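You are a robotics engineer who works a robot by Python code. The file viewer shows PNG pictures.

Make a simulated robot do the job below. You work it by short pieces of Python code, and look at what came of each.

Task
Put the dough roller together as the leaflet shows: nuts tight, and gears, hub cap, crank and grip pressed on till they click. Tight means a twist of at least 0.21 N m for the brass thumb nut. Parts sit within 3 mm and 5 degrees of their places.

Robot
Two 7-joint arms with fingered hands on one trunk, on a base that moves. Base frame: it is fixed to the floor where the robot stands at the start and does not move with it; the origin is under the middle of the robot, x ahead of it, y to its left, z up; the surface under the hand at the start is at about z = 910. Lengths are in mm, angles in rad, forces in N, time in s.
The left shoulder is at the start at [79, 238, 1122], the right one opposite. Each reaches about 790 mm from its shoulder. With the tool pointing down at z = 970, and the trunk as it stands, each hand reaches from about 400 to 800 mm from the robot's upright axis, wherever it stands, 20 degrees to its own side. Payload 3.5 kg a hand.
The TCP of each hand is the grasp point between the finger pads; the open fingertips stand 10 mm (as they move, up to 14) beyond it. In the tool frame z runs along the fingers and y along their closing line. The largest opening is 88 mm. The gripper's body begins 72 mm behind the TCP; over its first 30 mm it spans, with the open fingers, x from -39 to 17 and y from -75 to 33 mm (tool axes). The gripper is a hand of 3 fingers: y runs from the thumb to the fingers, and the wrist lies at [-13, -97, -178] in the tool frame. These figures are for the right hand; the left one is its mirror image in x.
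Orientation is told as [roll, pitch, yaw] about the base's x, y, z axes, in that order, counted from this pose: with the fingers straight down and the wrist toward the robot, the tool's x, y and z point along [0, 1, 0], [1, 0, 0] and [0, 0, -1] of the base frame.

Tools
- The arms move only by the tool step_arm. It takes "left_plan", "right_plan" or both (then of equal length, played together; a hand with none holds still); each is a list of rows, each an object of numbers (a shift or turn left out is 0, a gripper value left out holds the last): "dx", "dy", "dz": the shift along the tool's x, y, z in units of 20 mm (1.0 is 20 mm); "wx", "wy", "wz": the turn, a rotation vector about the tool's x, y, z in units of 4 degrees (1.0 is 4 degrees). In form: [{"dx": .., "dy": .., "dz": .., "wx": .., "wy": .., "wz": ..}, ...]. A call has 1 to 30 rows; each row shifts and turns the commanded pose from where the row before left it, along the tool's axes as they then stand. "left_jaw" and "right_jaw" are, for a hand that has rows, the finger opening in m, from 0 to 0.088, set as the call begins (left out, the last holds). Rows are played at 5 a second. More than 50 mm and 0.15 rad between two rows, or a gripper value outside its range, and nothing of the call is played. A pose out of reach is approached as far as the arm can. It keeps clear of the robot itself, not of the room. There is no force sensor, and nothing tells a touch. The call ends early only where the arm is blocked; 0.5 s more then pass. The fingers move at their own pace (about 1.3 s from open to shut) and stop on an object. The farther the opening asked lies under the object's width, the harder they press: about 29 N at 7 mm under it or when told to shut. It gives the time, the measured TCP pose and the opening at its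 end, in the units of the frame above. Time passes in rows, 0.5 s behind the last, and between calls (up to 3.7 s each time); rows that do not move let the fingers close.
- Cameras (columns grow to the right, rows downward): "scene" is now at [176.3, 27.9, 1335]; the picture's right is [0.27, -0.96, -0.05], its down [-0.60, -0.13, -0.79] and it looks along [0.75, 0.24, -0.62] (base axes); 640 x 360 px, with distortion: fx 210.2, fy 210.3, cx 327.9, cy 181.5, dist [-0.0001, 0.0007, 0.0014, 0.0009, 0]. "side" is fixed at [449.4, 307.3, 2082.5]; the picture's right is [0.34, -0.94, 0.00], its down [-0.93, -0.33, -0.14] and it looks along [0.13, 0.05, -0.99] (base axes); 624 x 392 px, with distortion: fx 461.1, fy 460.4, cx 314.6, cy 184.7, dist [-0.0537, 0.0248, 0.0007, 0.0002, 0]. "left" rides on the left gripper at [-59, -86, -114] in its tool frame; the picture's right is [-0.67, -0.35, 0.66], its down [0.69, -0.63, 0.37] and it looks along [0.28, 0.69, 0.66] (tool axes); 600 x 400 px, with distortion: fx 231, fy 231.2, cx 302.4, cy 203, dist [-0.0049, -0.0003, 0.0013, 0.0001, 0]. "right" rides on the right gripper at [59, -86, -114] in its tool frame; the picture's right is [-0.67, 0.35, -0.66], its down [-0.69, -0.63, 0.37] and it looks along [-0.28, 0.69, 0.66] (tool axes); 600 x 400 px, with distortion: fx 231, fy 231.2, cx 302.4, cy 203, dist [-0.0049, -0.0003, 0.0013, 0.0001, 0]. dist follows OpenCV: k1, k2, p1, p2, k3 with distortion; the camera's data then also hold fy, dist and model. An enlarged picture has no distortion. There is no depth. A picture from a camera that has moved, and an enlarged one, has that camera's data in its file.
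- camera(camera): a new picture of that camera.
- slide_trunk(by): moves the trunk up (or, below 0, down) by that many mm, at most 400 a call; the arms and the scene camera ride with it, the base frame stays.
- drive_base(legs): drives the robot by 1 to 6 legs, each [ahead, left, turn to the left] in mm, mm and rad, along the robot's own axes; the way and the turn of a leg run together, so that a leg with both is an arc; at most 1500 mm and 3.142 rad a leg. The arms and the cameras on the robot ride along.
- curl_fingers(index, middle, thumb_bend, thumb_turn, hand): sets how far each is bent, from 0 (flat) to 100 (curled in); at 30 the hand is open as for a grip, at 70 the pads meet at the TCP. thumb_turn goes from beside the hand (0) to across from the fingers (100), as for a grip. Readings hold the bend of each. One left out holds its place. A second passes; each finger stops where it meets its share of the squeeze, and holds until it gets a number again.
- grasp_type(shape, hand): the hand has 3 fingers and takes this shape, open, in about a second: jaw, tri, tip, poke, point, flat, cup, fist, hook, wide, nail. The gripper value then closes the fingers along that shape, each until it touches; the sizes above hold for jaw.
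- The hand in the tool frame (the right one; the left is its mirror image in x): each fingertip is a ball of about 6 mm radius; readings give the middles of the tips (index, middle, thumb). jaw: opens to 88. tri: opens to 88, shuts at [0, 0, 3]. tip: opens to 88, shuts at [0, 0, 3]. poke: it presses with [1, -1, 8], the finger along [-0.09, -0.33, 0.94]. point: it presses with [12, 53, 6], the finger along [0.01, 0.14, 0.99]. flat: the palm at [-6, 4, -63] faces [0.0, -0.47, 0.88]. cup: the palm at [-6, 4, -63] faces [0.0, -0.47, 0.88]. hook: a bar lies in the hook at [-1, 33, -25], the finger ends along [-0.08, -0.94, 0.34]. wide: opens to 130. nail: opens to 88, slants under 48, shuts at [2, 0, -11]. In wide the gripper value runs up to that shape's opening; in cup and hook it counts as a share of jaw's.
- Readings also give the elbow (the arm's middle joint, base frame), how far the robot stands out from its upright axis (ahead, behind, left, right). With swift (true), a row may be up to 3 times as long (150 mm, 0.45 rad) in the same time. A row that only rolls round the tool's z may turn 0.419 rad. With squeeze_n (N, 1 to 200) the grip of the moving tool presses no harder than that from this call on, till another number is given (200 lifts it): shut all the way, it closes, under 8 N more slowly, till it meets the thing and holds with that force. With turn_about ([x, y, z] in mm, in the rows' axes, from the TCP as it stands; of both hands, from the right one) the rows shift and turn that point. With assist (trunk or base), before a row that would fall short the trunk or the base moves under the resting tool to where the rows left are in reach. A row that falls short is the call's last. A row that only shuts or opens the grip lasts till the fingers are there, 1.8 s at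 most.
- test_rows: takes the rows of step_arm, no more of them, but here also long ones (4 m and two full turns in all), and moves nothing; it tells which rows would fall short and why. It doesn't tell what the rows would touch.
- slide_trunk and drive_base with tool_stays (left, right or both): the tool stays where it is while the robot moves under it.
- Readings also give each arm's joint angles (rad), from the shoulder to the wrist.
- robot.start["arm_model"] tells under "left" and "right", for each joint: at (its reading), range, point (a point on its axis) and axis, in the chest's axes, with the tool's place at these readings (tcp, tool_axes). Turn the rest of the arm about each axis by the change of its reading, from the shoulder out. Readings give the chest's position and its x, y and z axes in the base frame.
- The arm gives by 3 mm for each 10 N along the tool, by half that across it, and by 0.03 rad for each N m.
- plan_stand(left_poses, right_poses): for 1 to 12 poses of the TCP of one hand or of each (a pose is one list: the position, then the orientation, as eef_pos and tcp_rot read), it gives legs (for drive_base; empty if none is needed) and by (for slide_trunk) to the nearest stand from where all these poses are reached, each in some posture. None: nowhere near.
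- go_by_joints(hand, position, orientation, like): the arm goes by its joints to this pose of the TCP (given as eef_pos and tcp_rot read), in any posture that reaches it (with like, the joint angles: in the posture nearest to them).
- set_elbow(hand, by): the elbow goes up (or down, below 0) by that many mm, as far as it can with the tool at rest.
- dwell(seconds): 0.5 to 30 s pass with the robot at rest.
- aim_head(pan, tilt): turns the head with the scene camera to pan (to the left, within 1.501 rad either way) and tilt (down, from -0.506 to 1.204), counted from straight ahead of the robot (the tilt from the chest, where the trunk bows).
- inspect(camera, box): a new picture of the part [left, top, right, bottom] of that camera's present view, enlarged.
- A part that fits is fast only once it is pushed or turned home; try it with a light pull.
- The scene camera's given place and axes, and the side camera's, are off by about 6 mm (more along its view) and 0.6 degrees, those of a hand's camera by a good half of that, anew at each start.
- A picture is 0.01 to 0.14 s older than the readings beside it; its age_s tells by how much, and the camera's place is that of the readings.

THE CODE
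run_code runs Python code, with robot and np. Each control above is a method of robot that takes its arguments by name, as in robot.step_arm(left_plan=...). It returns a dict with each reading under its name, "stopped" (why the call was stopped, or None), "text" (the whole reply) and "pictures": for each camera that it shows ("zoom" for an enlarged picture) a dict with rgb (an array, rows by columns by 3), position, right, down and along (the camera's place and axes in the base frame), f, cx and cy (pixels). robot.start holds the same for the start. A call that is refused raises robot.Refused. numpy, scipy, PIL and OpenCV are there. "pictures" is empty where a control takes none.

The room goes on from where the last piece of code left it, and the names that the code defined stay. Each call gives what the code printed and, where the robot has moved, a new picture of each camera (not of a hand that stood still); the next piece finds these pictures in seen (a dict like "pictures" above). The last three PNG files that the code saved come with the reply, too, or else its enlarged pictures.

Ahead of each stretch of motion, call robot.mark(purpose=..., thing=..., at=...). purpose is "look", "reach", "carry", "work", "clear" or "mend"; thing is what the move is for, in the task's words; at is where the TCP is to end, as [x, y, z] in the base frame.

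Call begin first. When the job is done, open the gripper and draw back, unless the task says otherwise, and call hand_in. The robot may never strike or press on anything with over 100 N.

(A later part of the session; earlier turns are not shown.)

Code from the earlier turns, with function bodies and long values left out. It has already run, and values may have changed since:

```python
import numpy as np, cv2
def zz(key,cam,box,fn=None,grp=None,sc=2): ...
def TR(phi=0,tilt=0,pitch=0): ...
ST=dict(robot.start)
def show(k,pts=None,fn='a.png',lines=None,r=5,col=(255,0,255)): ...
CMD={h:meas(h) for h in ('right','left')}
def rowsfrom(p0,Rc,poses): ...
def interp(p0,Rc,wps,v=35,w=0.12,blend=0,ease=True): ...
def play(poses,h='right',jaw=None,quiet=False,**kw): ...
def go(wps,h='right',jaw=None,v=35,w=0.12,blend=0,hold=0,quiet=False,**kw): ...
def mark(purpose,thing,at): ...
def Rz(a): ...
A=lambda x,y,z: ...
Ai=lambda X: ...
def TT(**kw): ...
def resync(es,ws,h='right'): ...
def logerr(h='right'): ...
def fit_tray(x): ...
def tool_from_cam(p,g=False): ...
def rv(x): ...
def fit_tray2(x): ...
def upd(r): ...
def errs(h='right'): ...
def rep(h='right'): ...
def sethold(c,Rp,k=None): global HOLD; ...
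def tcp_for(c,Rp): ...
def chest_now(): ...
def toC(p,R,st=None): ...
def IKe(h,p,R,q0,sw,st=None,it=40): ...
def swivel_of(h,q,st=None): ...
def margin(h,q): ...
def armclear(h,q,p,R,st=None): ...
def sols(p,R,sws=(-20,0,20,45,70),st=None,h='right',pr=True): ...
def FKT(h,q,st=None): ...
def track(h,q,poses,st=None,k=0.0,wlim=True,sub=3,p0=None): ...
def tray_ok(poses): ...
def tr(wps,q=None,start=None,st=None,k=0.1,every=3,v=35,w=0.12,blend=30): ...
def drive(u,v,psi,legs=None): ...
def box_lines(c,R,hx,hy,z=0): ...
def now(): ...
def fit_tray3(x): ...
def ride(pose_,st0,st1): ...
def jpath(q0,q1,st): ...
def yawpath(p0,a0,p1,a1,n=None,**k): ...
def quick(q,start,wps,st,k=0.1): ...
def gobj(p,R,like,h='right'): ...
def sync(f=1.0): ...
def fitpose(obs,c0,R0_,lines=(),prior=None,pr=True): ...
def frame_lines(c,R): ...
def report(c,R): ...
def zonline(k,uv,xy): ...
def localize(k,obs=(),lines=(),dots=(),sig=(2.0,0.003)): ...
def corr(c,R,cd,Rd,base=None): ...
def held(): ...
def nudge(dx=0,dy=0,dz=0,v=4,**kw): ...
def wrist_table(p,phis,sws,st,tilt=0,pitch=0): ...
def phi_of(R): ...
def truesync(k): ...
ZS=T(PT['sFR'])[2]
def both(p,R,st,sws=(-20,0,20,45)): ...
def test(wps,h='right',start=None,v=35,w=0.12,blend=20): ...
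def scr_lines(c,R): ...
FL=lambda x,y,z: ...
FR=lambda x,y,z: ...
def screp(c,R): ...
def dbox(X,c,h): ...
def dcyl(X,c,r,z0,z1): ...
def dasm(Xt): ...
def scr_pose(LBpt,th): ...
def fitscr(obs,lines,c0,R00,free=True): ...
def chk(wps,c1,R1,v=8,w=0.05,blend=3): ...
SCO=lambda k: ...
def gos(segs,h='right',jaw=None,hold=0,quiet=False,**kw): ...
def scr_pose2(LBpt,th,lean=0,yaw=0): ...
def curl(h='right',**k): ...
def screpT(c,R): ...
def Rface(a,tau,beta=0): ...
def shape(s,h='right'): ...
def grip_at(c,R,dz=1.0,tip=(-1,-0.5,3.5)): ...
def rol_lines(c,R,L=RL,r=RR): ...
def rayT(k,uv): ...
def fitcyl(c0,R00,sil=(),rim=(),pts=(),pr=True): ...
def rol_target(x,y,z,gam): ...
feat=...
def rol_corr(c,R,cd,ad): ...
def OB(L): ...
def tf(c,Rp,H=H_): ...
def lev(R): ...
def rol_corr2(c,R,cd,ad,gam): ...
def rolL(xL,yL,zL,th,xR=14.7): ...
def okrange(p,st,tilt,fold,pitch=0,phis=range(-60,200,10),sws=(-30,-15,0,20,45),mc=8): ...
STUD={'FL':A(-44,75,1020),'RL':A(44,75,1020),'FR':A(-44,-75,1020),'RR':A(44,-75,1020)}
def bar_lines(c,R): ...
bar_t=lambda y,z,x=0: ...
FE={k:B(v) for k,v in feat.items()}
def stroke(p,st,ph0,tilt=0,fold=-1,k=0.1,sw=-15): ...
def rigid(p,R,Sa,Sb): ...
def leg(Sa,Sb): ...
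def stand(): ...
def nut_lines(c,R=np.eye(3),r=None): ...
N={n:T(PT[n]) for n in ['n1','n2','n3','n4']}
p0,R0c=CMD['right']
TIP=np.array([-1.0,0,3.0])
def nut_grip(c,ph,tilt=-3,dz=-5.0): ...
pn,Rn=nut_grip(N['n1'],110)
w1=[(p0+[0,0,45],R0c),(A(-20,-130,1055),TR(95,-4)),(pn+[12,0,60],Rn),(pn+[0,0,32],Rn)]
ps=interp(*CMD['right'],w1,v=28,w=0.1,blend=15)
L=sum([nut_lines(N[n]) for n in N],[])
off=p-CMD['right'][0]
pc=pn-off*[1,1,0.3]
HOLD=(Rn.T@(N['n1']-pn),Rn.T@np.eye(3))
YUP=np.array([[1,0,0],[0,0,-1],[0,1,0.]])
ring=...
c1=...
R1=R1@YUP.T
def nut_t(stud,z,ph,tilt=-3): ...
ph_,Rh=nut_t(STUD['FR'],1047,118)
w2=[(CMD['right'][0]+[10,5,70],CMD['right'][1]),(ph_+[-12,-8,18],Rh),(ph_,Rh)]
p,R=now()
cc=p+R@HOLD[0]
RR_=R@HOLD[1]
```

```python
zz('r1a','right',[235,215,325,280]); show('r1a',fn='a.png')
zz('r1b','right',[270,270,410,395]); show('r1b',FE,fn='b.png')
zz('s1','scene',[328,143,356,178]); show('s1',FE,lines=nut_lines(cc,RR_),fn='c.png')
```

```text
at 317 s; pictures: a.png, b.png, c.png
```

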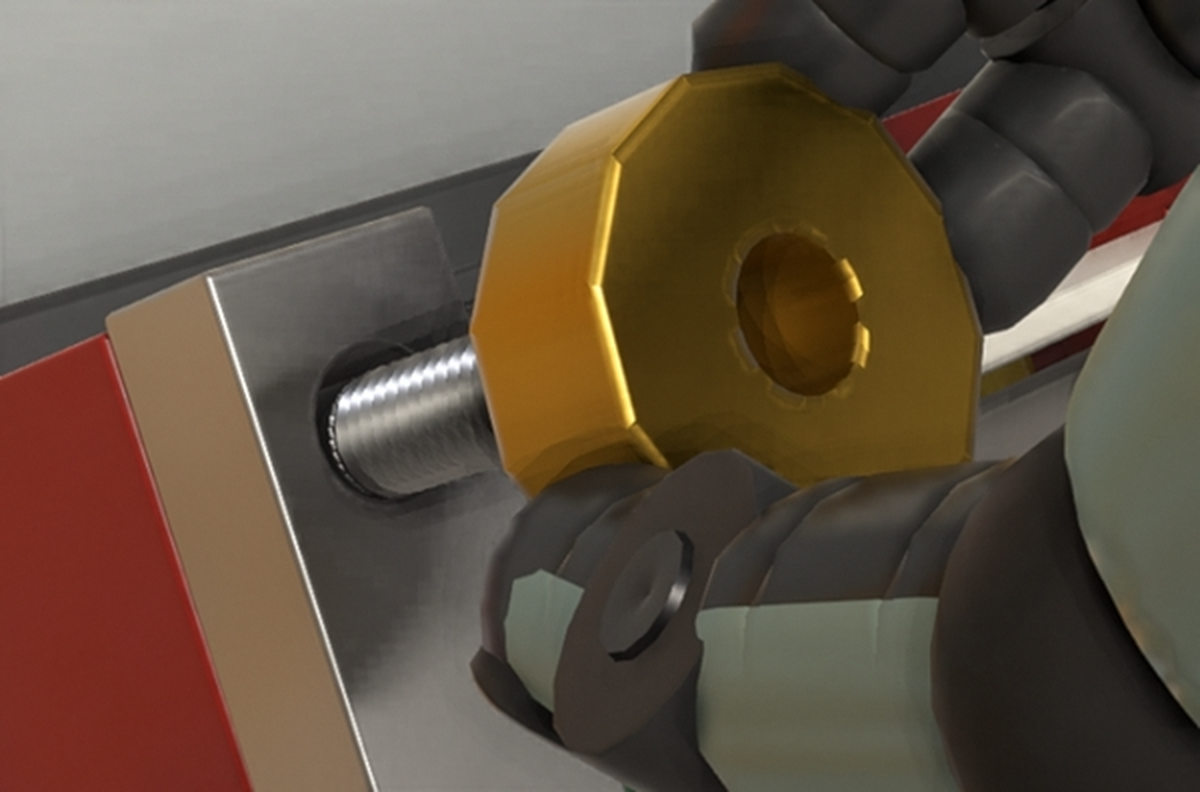

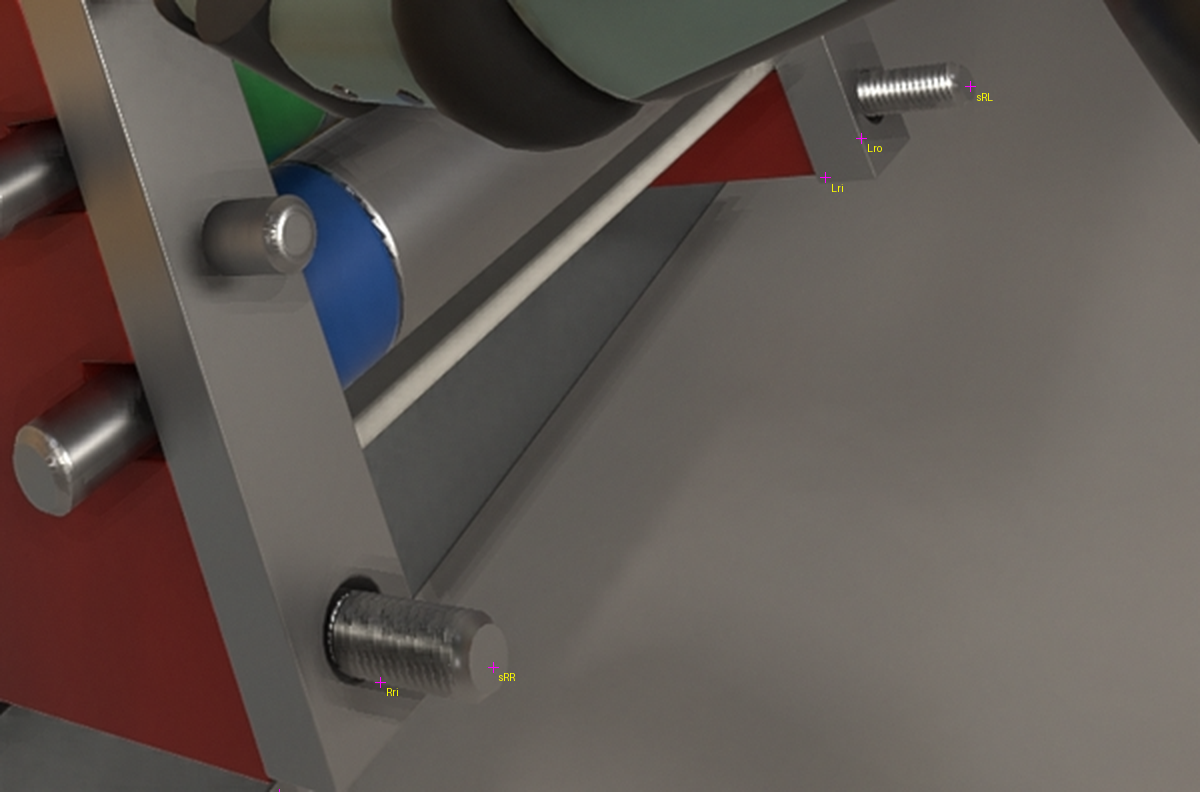

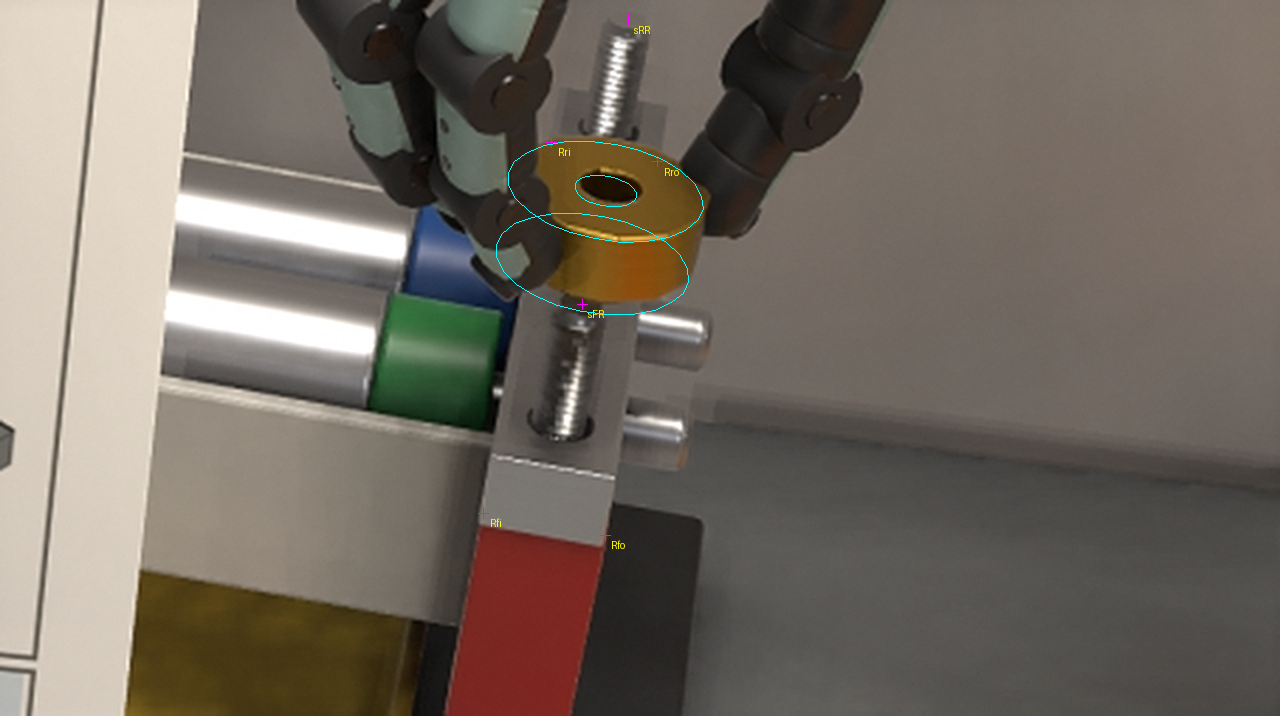

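```python
obs=OB([('r1a',(377,439),A(-44,-75,ZS-20)),('r1b',(489,656),feat['sRR']),('r1b',(965,86),feat['sRL']),('r1b',(357,634),A(44,-75,ZS-20)),('r1a',(107,335),feat['Rfo']),('r1',(103,388),FR(-55.5,-8.8,-70)),('r1b',(815,175),feat['Lri']),('r1b',(270,779),feat['Rro'])])
localize('r1a',obs=obs)
localize('s1',obs=OB([('s1',(625,30),feat['sRR']),('s1',(578,308),feat['sFR']),('s1',(478,526),feat['Rfi']),('s1',(604,546),feat['Rfo'])]))
def fitnut(c0,R00,top=(),bot=(),hole=()):
    c,R=fitcyl(c0,R00@YUP,rim=[(k,uv,0,13.7) for k,uv in top]+[(k,uv,-10.5,13.7) for k,uv in bot],pts=[(k,uv,0) for k,uv in hole]); return c,R@YUP.T
c1,R1=fitnut(cc,RR_,top=[('r1a',uv) for uv in [(594,286),(614,156),(686,75),(778,62),(874,114),(942,208),(982,336),(973,455),(632,426)]],
 bot=[('r1a',uv) for uv in [(568,128),(496,205),(471,330),(504,466)]],hole=[('r1a',(797,315)),('s1',(610,184))])
print(Ai(c1),Ai(c1-R1[:,2]*12),R1[:,2].round(3).tolist())
sethold(c1,R1,'r1a'); print(HOLD[0])
```

```text
loc [ 0.9 -0.4  0.3] [0.15, -0.05, 0.0] res [-0. -4. -4.  1. -2. -4. -5. -3.  4.  3. -1.  2.  3. -2.  2.  6.]
loc [ 1.5 -0.8 -1.5] [0.03, -0.18, 0.0] res [-0. -1.  1.  5.  2. -3. -2. -1.]
cyl [764.65, 281.64, 1047.36, 0.1, 0.82] res [ 0.1  0.2  0.1  0.1 -0.  -0.2 -0.1 -0.1  0.1  0.1 -0.1 -0.1 -0.1 -0.1  0.2  0.2 -0.3 -0.4 -0.4]
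[ -42.9  -76.3 1047.4] [ -42.8  -76.3 1035.4] [-0.008, 0.001, 1.0]
[ 0.8  0.5 -3.1]
at 317 s; pictures: none, as the robot has not moved
```

```python
p0,Rh=CMD['right']
d=A(-44,-75,0)-c1*[1,1,0]
go([(p0+d+[0,0,-3],Rh),(p0+d+[0,0,-10.5],Rh)],v=2.5,hold=1)
p,R=now(); cc=p+R@HOLD[0]; RR_=R@HOLD[1]; print(ST['right_fingertips'],Ai(cc))
zz('r1a','right',[235,215,325,280]); show('r1a',lines=nut_lines(cc,RR_),fn='a.png')
zz('s1','scene',[328,143,356,178]); show('s1',FE,lines=nut_lines(cc,RR_),fn='b.png')
```

```text
t=318.9 right cmd [ 763.7  283.4 1034.3] err [ 2.  -0.4 -0.3] [0.03, -0.03, -0.34] eeferr [ 0.2 -0.9  1. ] w 22.3 elb [ 585.   36. 1138.] q [0.5, 1.6, -0.03, 1.3, 2.78, -1.96, -0.6] 
[[5.2, 16.9, 2.8], [-9.6, 15.9, 2.8], [0.1, -17.6, 1.6]] [ -43.1  -74.9 1037. ]
at 319 s; pictures: scene, right, side, a.png, b.png
```

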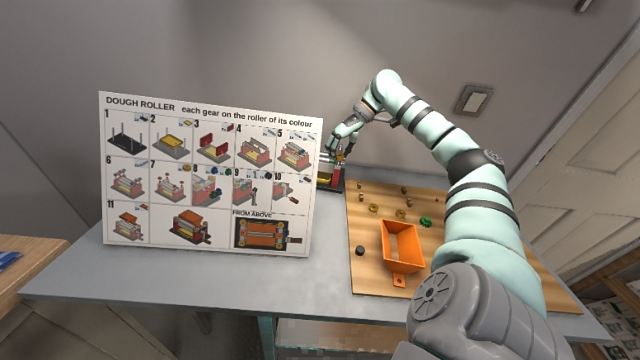

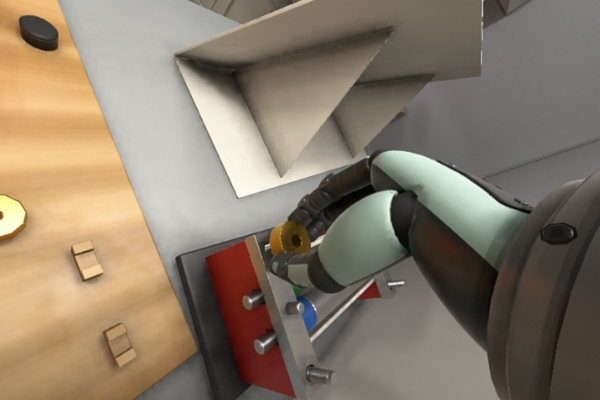

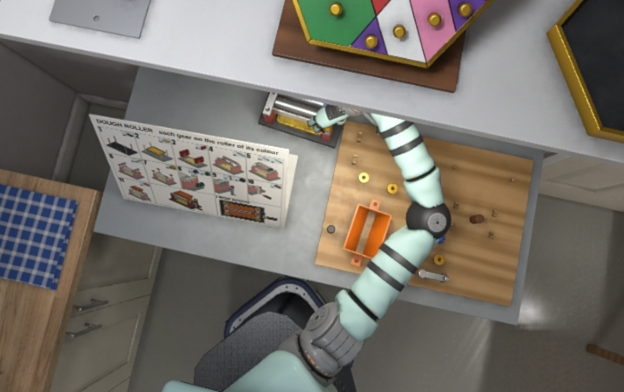

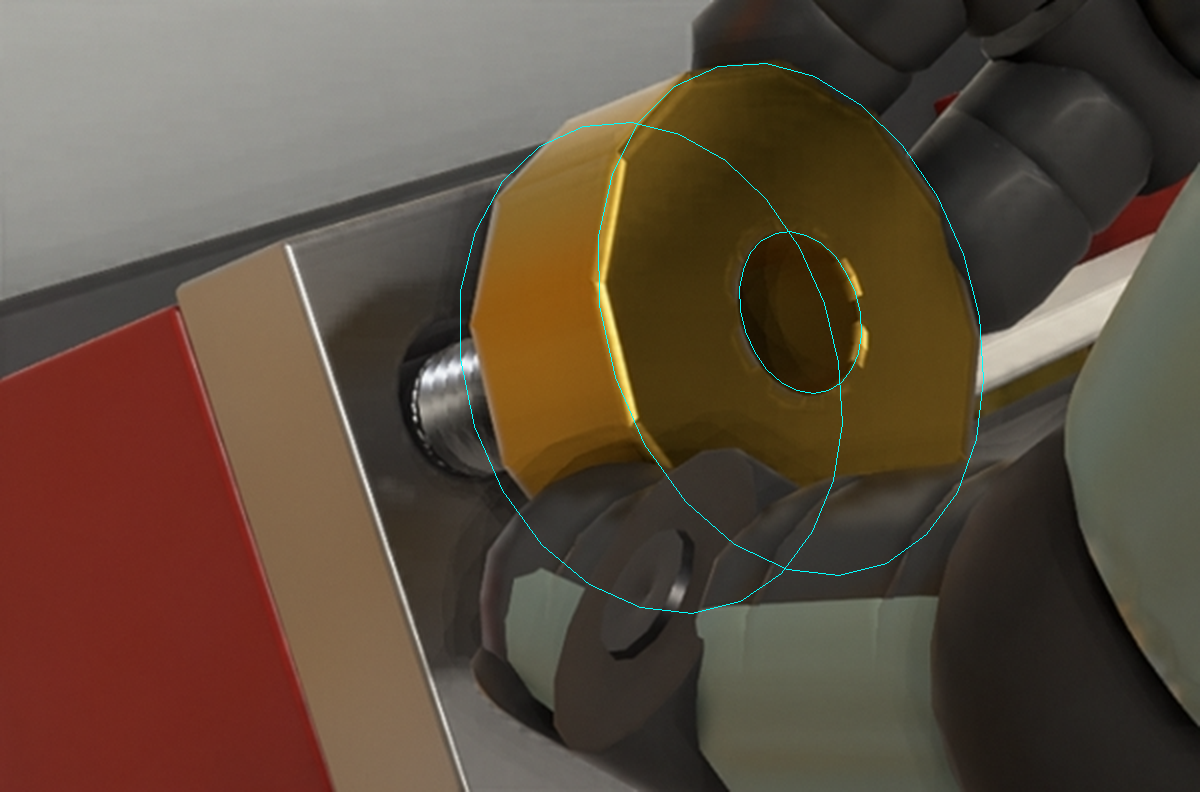

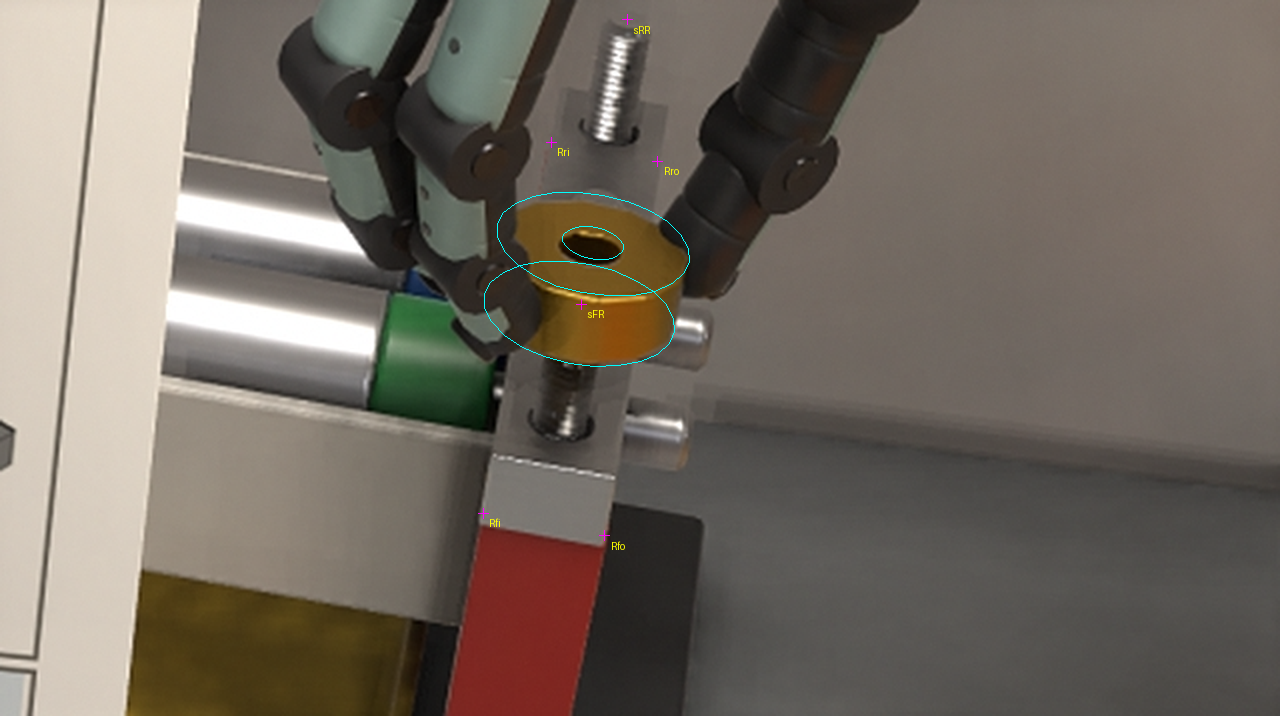

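```python
nudge(dz=-4,v=2,hold=1)
p,R=now(); cc=p+R@HOLD[0]; RR_=R@HOLD[1]; print(ST['right_fingertips'],Ai(cc))
zz('r1a','right',[235,215,325,280]); show('r1a',lines=nut_lines(cc,RR_),fn='a.png')
zz('s1','scene',[328,143,356,178]); show('s1',FE,lines=nut_lines(cc,RR_),fn='b.png')
```

```text
t=320.1 right cmd [ 763.7  283.4 1030.3] err [ 1.2 -1.  -0.7] [0.0, -0.06, -0.48] eeferr [-0.4 -1.3  0.4] w 22.3 elb [ 583.   36. 1134.] q [0.48, 1.6, -0.02, 1.3, 2.78, -1.96, -0.61] 
[[5.2, 16.9, 2.8], [-9.6, 15.9, 2.8], [0.1, -17.6, 1.6]] [ -43.7  -75.7 1032.7]
at 320 s; pictures: scene, right, side, a.png, b.png
```

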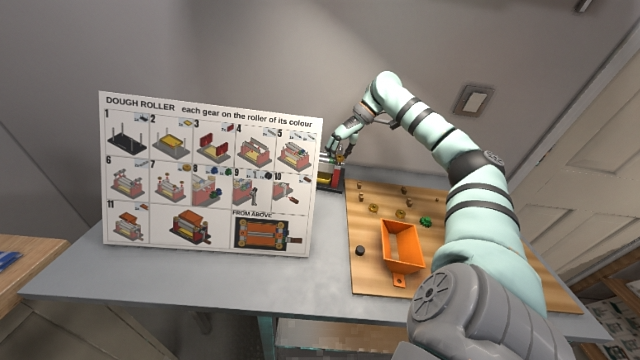

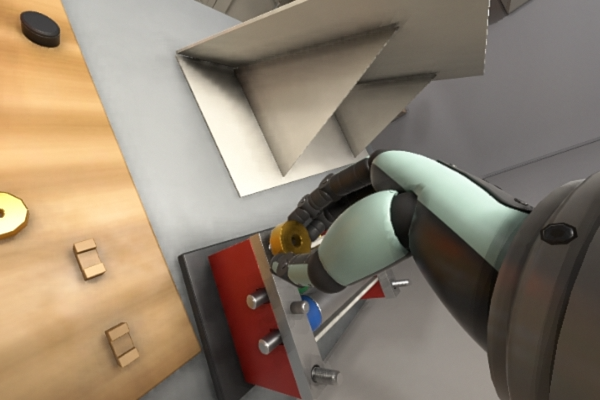

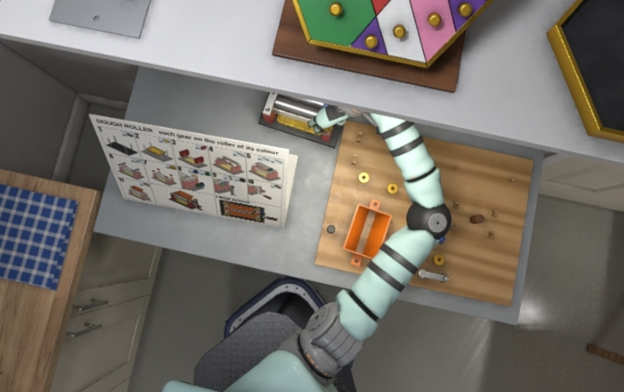

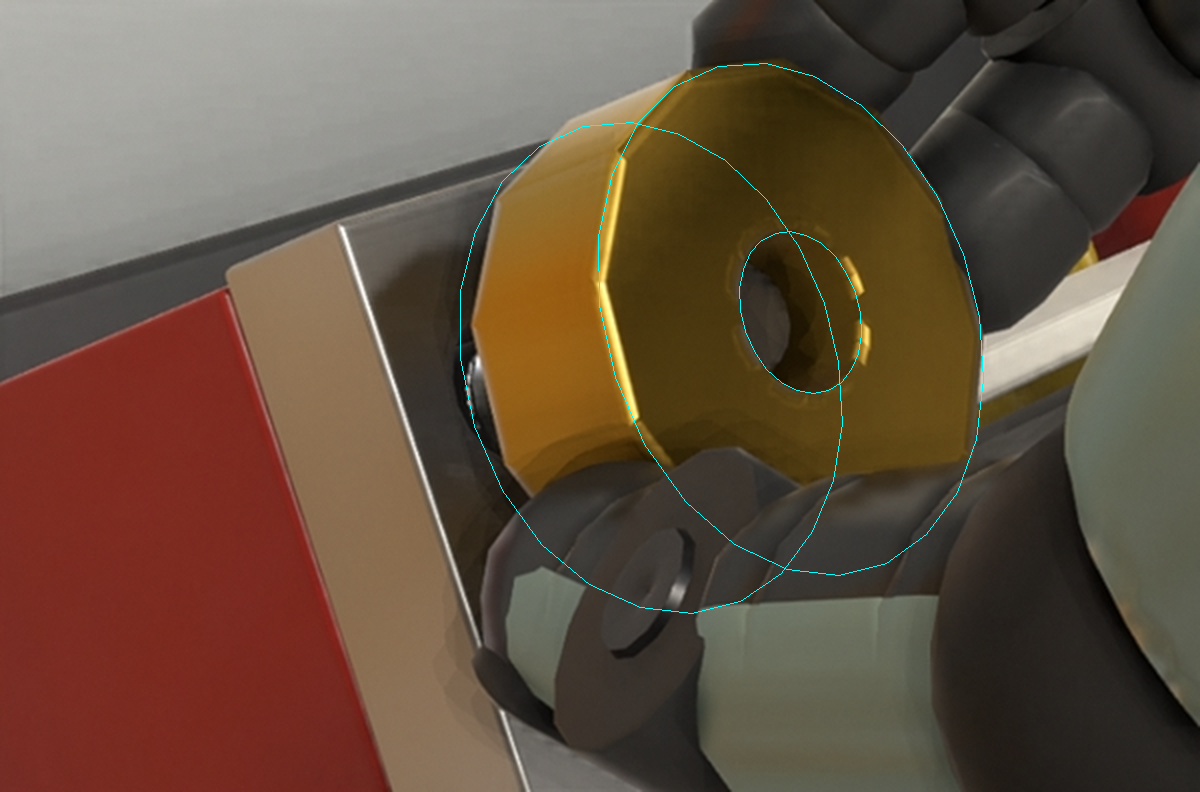

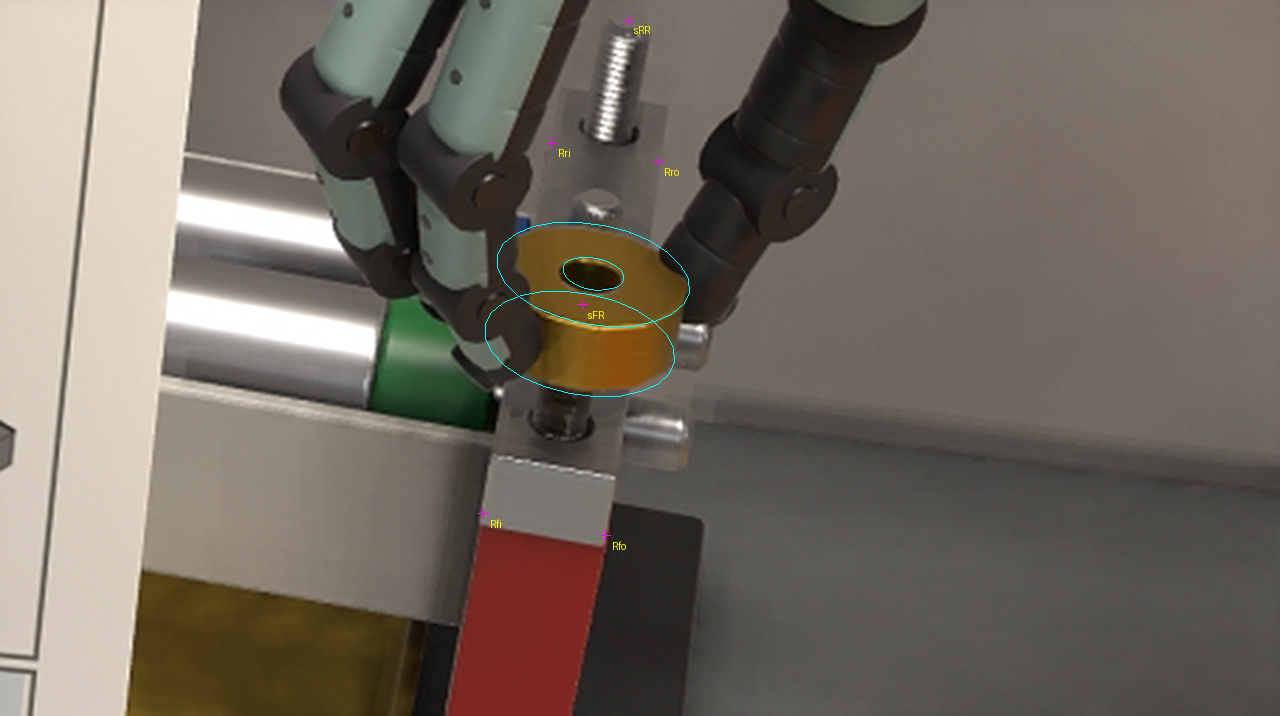

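```python
nudge(dz=-5,v=2,hold=1)
p,R=now(); cc=p+R@HOLD[0]; RR_=R@HOLD[1]; print(ST['right_fingertips'],Ai(cc))
zz('r1a','right',[235,215,325,280]); show('r1a',lines=nut_lines(cc,RR_),fn='a.png')
zz('s1','scene',[328,143,356,178]); show('s1',FE,lines=nut_lines(cc,RR_),fn='b.png')
```

```text
t=321.1 right cmd [ 763.7  283.4 1025.3] err [ 0.9 -1.1 -0.9] [-0.11, -0.03, -0.45] eeferr [-0.8 -2.2 -0.2] w 21.8 elb [ 585.   36. 1134.] q [0.46, 1.59, -0.01, 1.31, 2.77, -1.94, -0.62] 
[[5.3, 17.6, 2.9], [-8.9, 17.4, 2.3], [-0.1, -15.9, 2.0]] [ -44.   -75.8 1027.5]
at 321 s; pictures: scene, right, side, a.png, b.png
```

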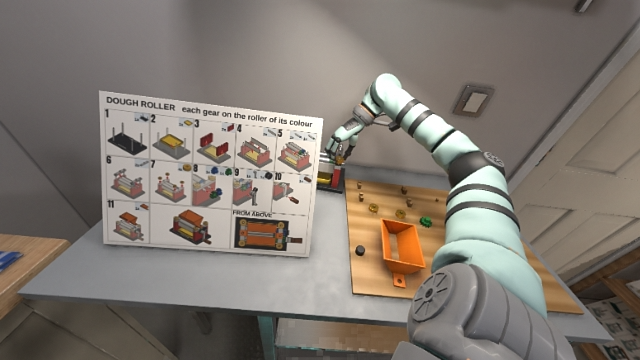

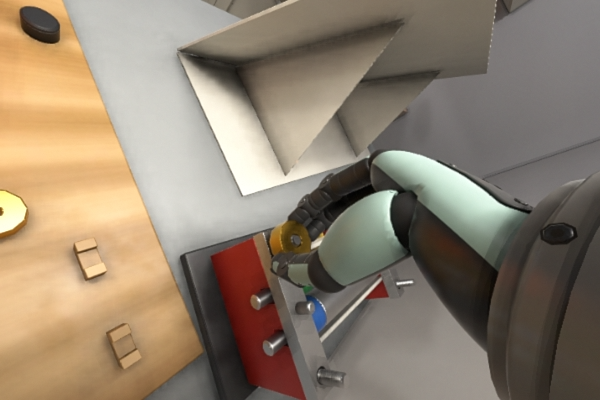

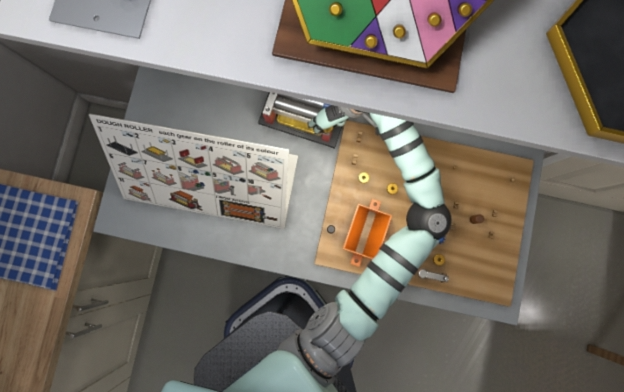

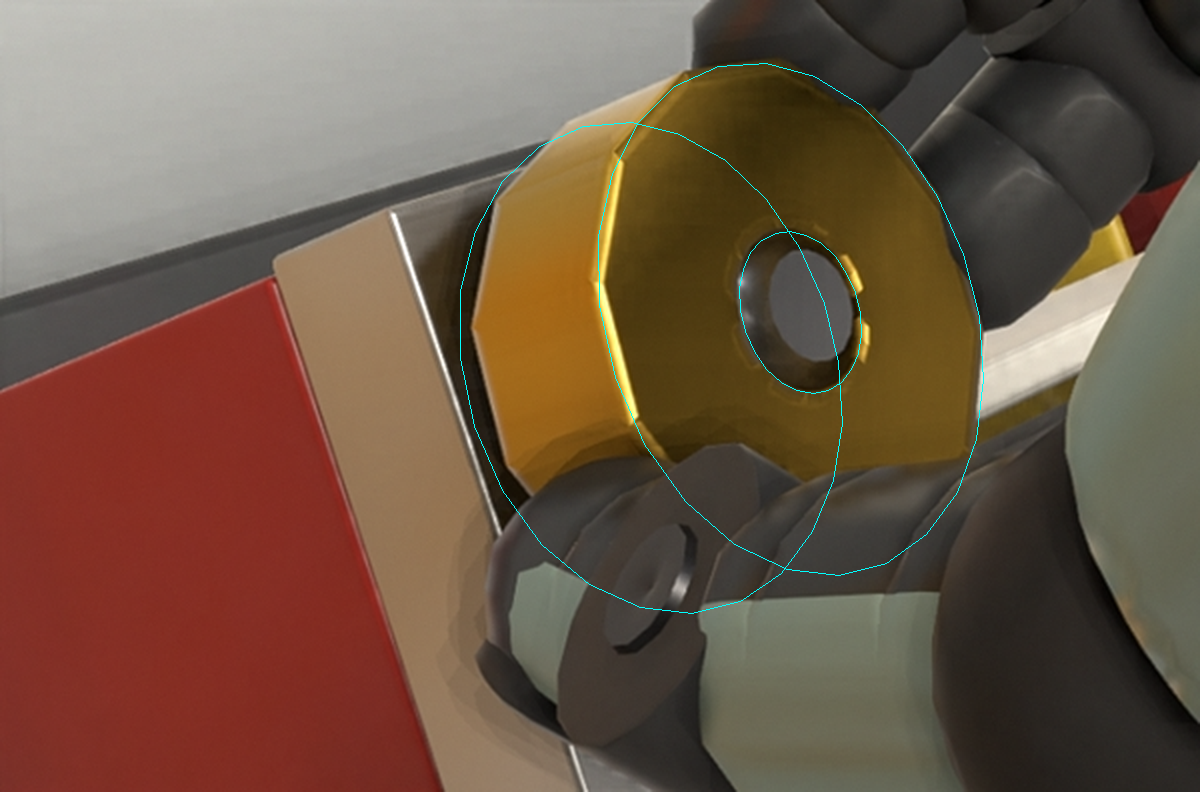

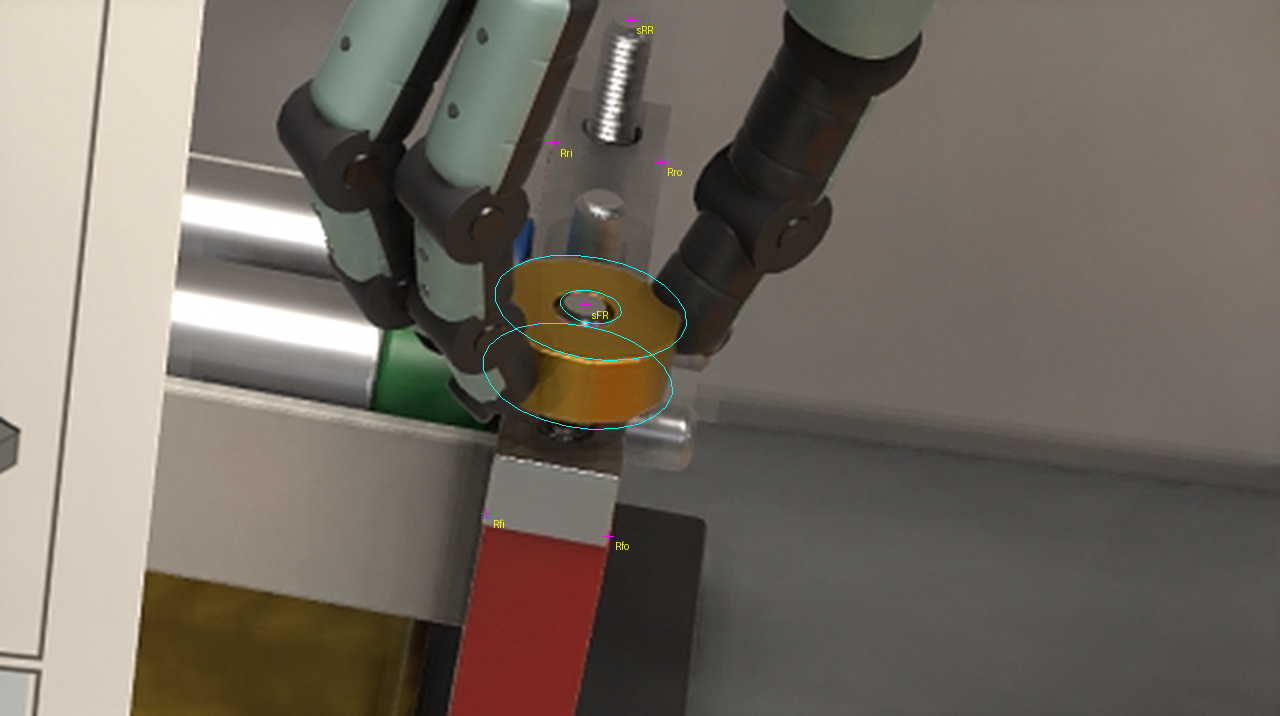

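```python
nudge(dz=-3,v=1.5,hold=1)
p,R=now(); cc=p+R@HOLD[0]; RR_=R@HOLD[1]; print(ST['right_fingertips'],Ai(cc))
zz('r1a','right',[235,215,325,280]); show('r1a',lines=nut_lines(cc,RR_),fn='a.png')
zz('s1','scene',[328,143,356,178]); show('s1',FE,lines=nut_lines(cc,RR_),fn='b.png')
```

```text
t=322.0 right cmd [ 763.7  283.4 1022.3] err [ 0.8 -0.9  2. ] [0.08, -0.06, -0.53] eeferr [-2.3 -1.   2.3] w 22.7 elb [ 582.   32. 1131.] q [0.45, 1.59, -0.0, 1.31, 2.76, -1.94, -0.62] 
[[6.1, 17.4, 3.0], [-8.9, 17.4, 2.3], [-0.1, -15.9, 2.0]] [ -44.2  -75.6 1027.3]
at 322 s; pictures: scene, side, a.png, b.png
```

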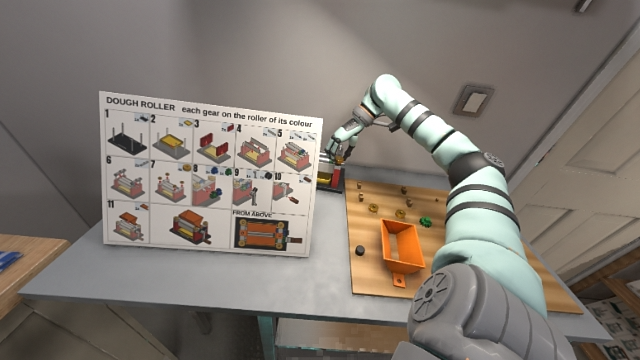

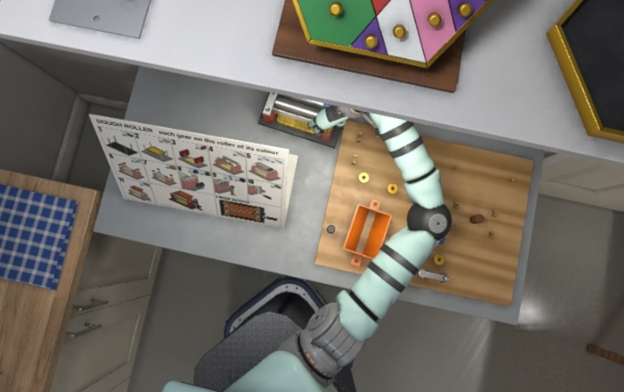

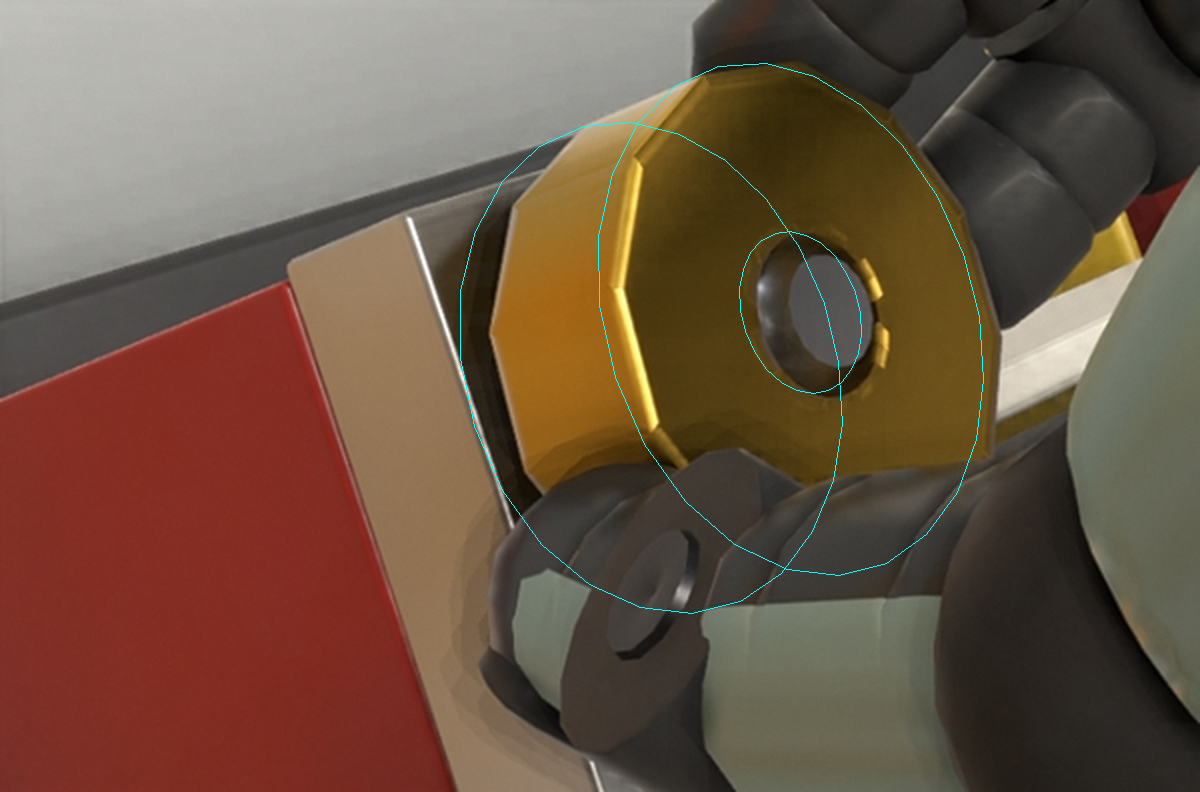

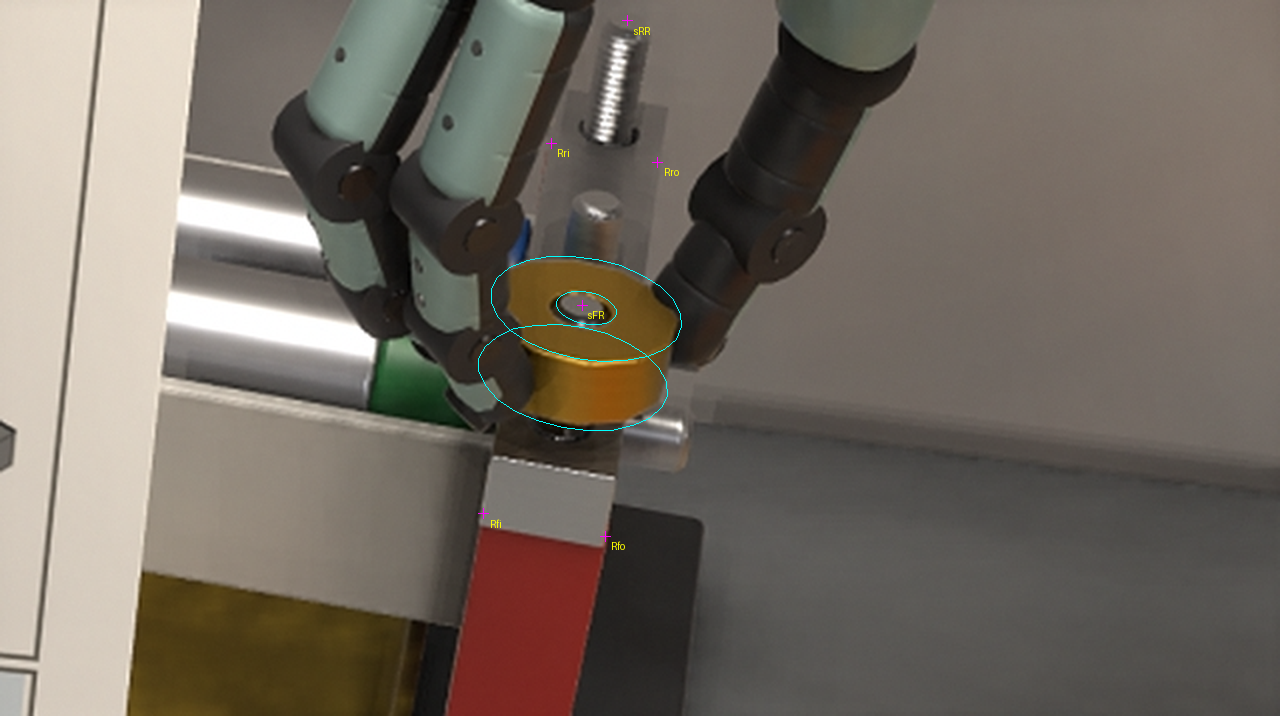

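```python
def phi_of(R): return np.degrees(np.arctan2(R[1,1],R[0,1]))
def turn_poses(ctr,dphi,dz=0,step=8.0,start=None):
    p,R=start or CMD['right']; n=max(2,int(np.ceil(abs(dphi)/step))+1)
    wt=np.ones(n); 
    if n>=4: wt[0]=wt[-1]=0.5
    s=np.cumsum(wt)/wt.sum(); c=np.array([ctr[0],ctr[1],0.])
    return [(c+Rz(dphi*t)@(p-c)+[0,0,dz*t],Rz(dphi*t)@R) for t in s]
def chk(poses):
    r=robot.test_rows(right_plan=rowsfrom(*CMD['right'],poses[:30])); Q,E=track('right',np.array(ST['right_joint angles']),poses,k=0.1)
    print(r['text'].split('\n')[0],'| clr',round(min(armclear('right',q,*p) for q,p in zip(Q,poses))),'e',E.max().round(3),Q[-1].round(2).tolist())
p0,Rh=CMD['right']; CT=p0+Rh@HOLD[0]; print(Ai(CT),phi_of(Rh))
ps=turn_poses(CT,-90,dz=0.7); chk(ps)
mark('work','brass nut',ps[-1][0])
play(ps,squeeze_n=14)
p,R=now(); cc=p+R@HOLD[0]; RR_=R@HOLD[1]; print(ST['right_fingertips'],Ai(cc))
zz('r1a','right',[235,215,325,280]); show('r1a',lines=nut_lines(cc,RR_),fn='a.png')
zz('s1','scene',[328,143,356,178]); show('s1',FE,fn='b.png')
```

```text
[ -45.1  -74.8 1025.3] 118.00000000000001
every row is in reach | clr 25 e 0.0 [-0.24, 1.67, 0.6, 1.91, 1.71, -1.49, 1.16]
t=325.1 right cmd [ 762.6  282.3 1023. ] err [-0.5  0.4  0.8] [0.23, -0.3, -0.03] eeferr [-1.1 -0.3  1.6] w 21.4 elb [ 541.  -21. 1178.] q [-0.43, 1.71, 0.72, 1.91, 1.7, -1.4, 1.15] 
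[[4.6, 17.3, 3.9], [-9.3, 15.9, 2.1], [-0.1, -15.9, 2.0]] [ -45.7  -74.4 1026.9]
at 325 s; pictures: scene, right, side, a.png, b.png
```

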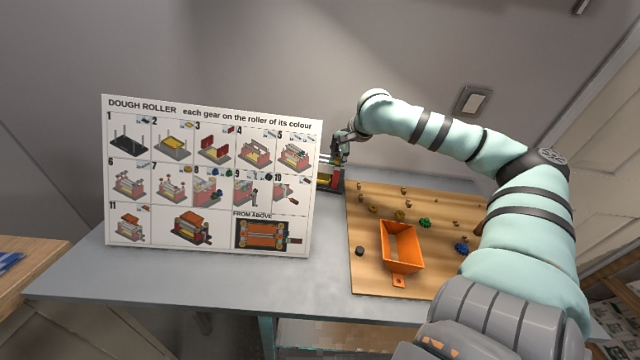

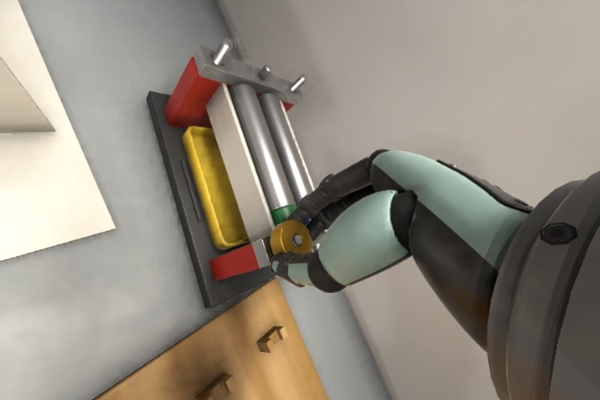

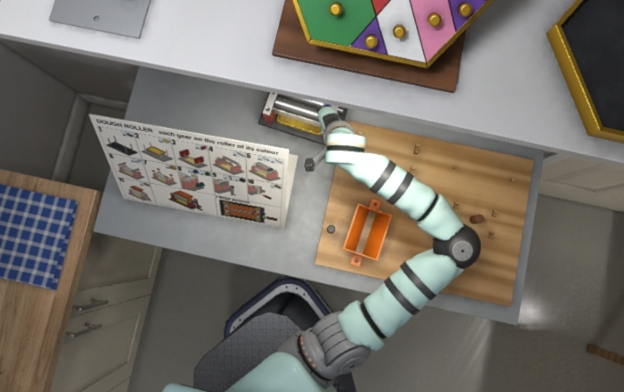

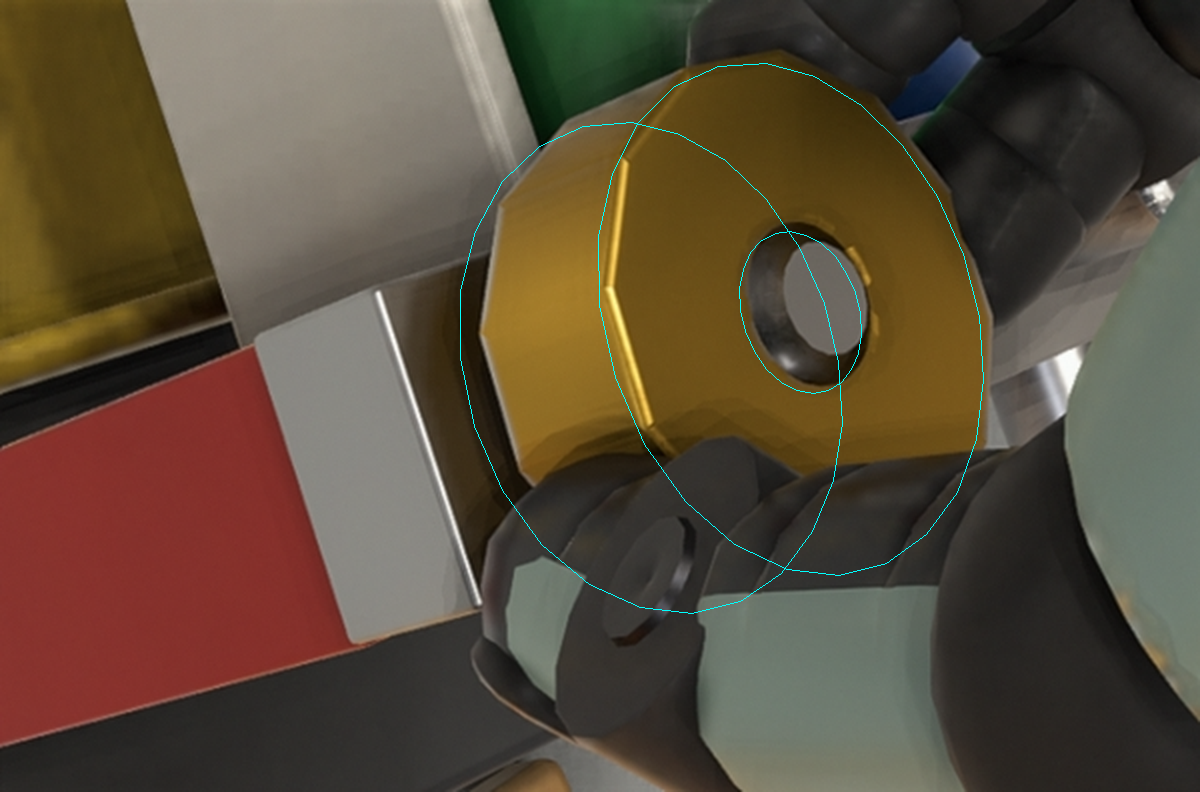

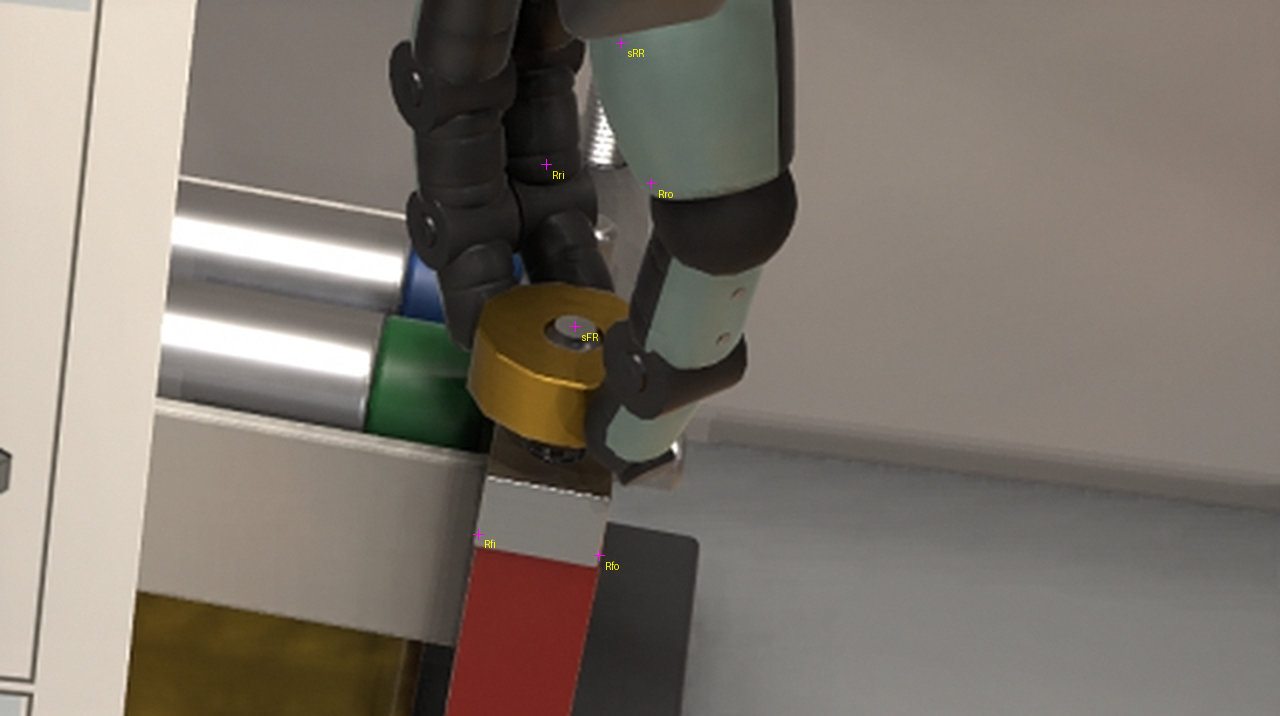

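```python
def cycle(ctr,ph_hi,ph_lo,dz=0,sq=14,op=35,quiet=True):
    "open, wind back to ph_hi, close, turn to ph_lo"
    cur=phi_of(CMD['right'][1])
    play([CMD['right']]+turn_poses(ctr,ph_hi-cur,step=8.5),jaw=op,quiet=True)
    play([CMD['right']]*2+turn_poses(ctr,ph_lo-ph_hi,dz=dz,step=8.5),jaw=10,squeeze_n=sq,quiet=quiet)
    print(round(ST['t'],1),ST['right_gripper_width'],ST['right_fingertips'],errs()[0],np.round(errs()[1],1))
for i in range(2): cycle(CT,120,26,dz=-0.3)
zz('r2a','right',[235,215,325,280]); show('r2a',fn='a.png')
zz('s1','scene',[328,143,356,178]); show('s1',FE,fn='b.png')
```

```text
333.0 23.7 [[4.9, 18.0, 3.0], [-8.9, 17.0, 3.4], [1.7, -16.5, 1.9]] [0.8 0.2 1.4] [ 0.3 -0.2 -0.2]
341.1 21.7 [[4.9, 18.2, 3.8], [-8.8, 17.8, 3.2], [1.4, -15.4, 2.4]] [0.6 0.4 1.1] [ 0.  -0.5 -0.2]
at 341 s; pictures: scene, side, a.png, b.png
```

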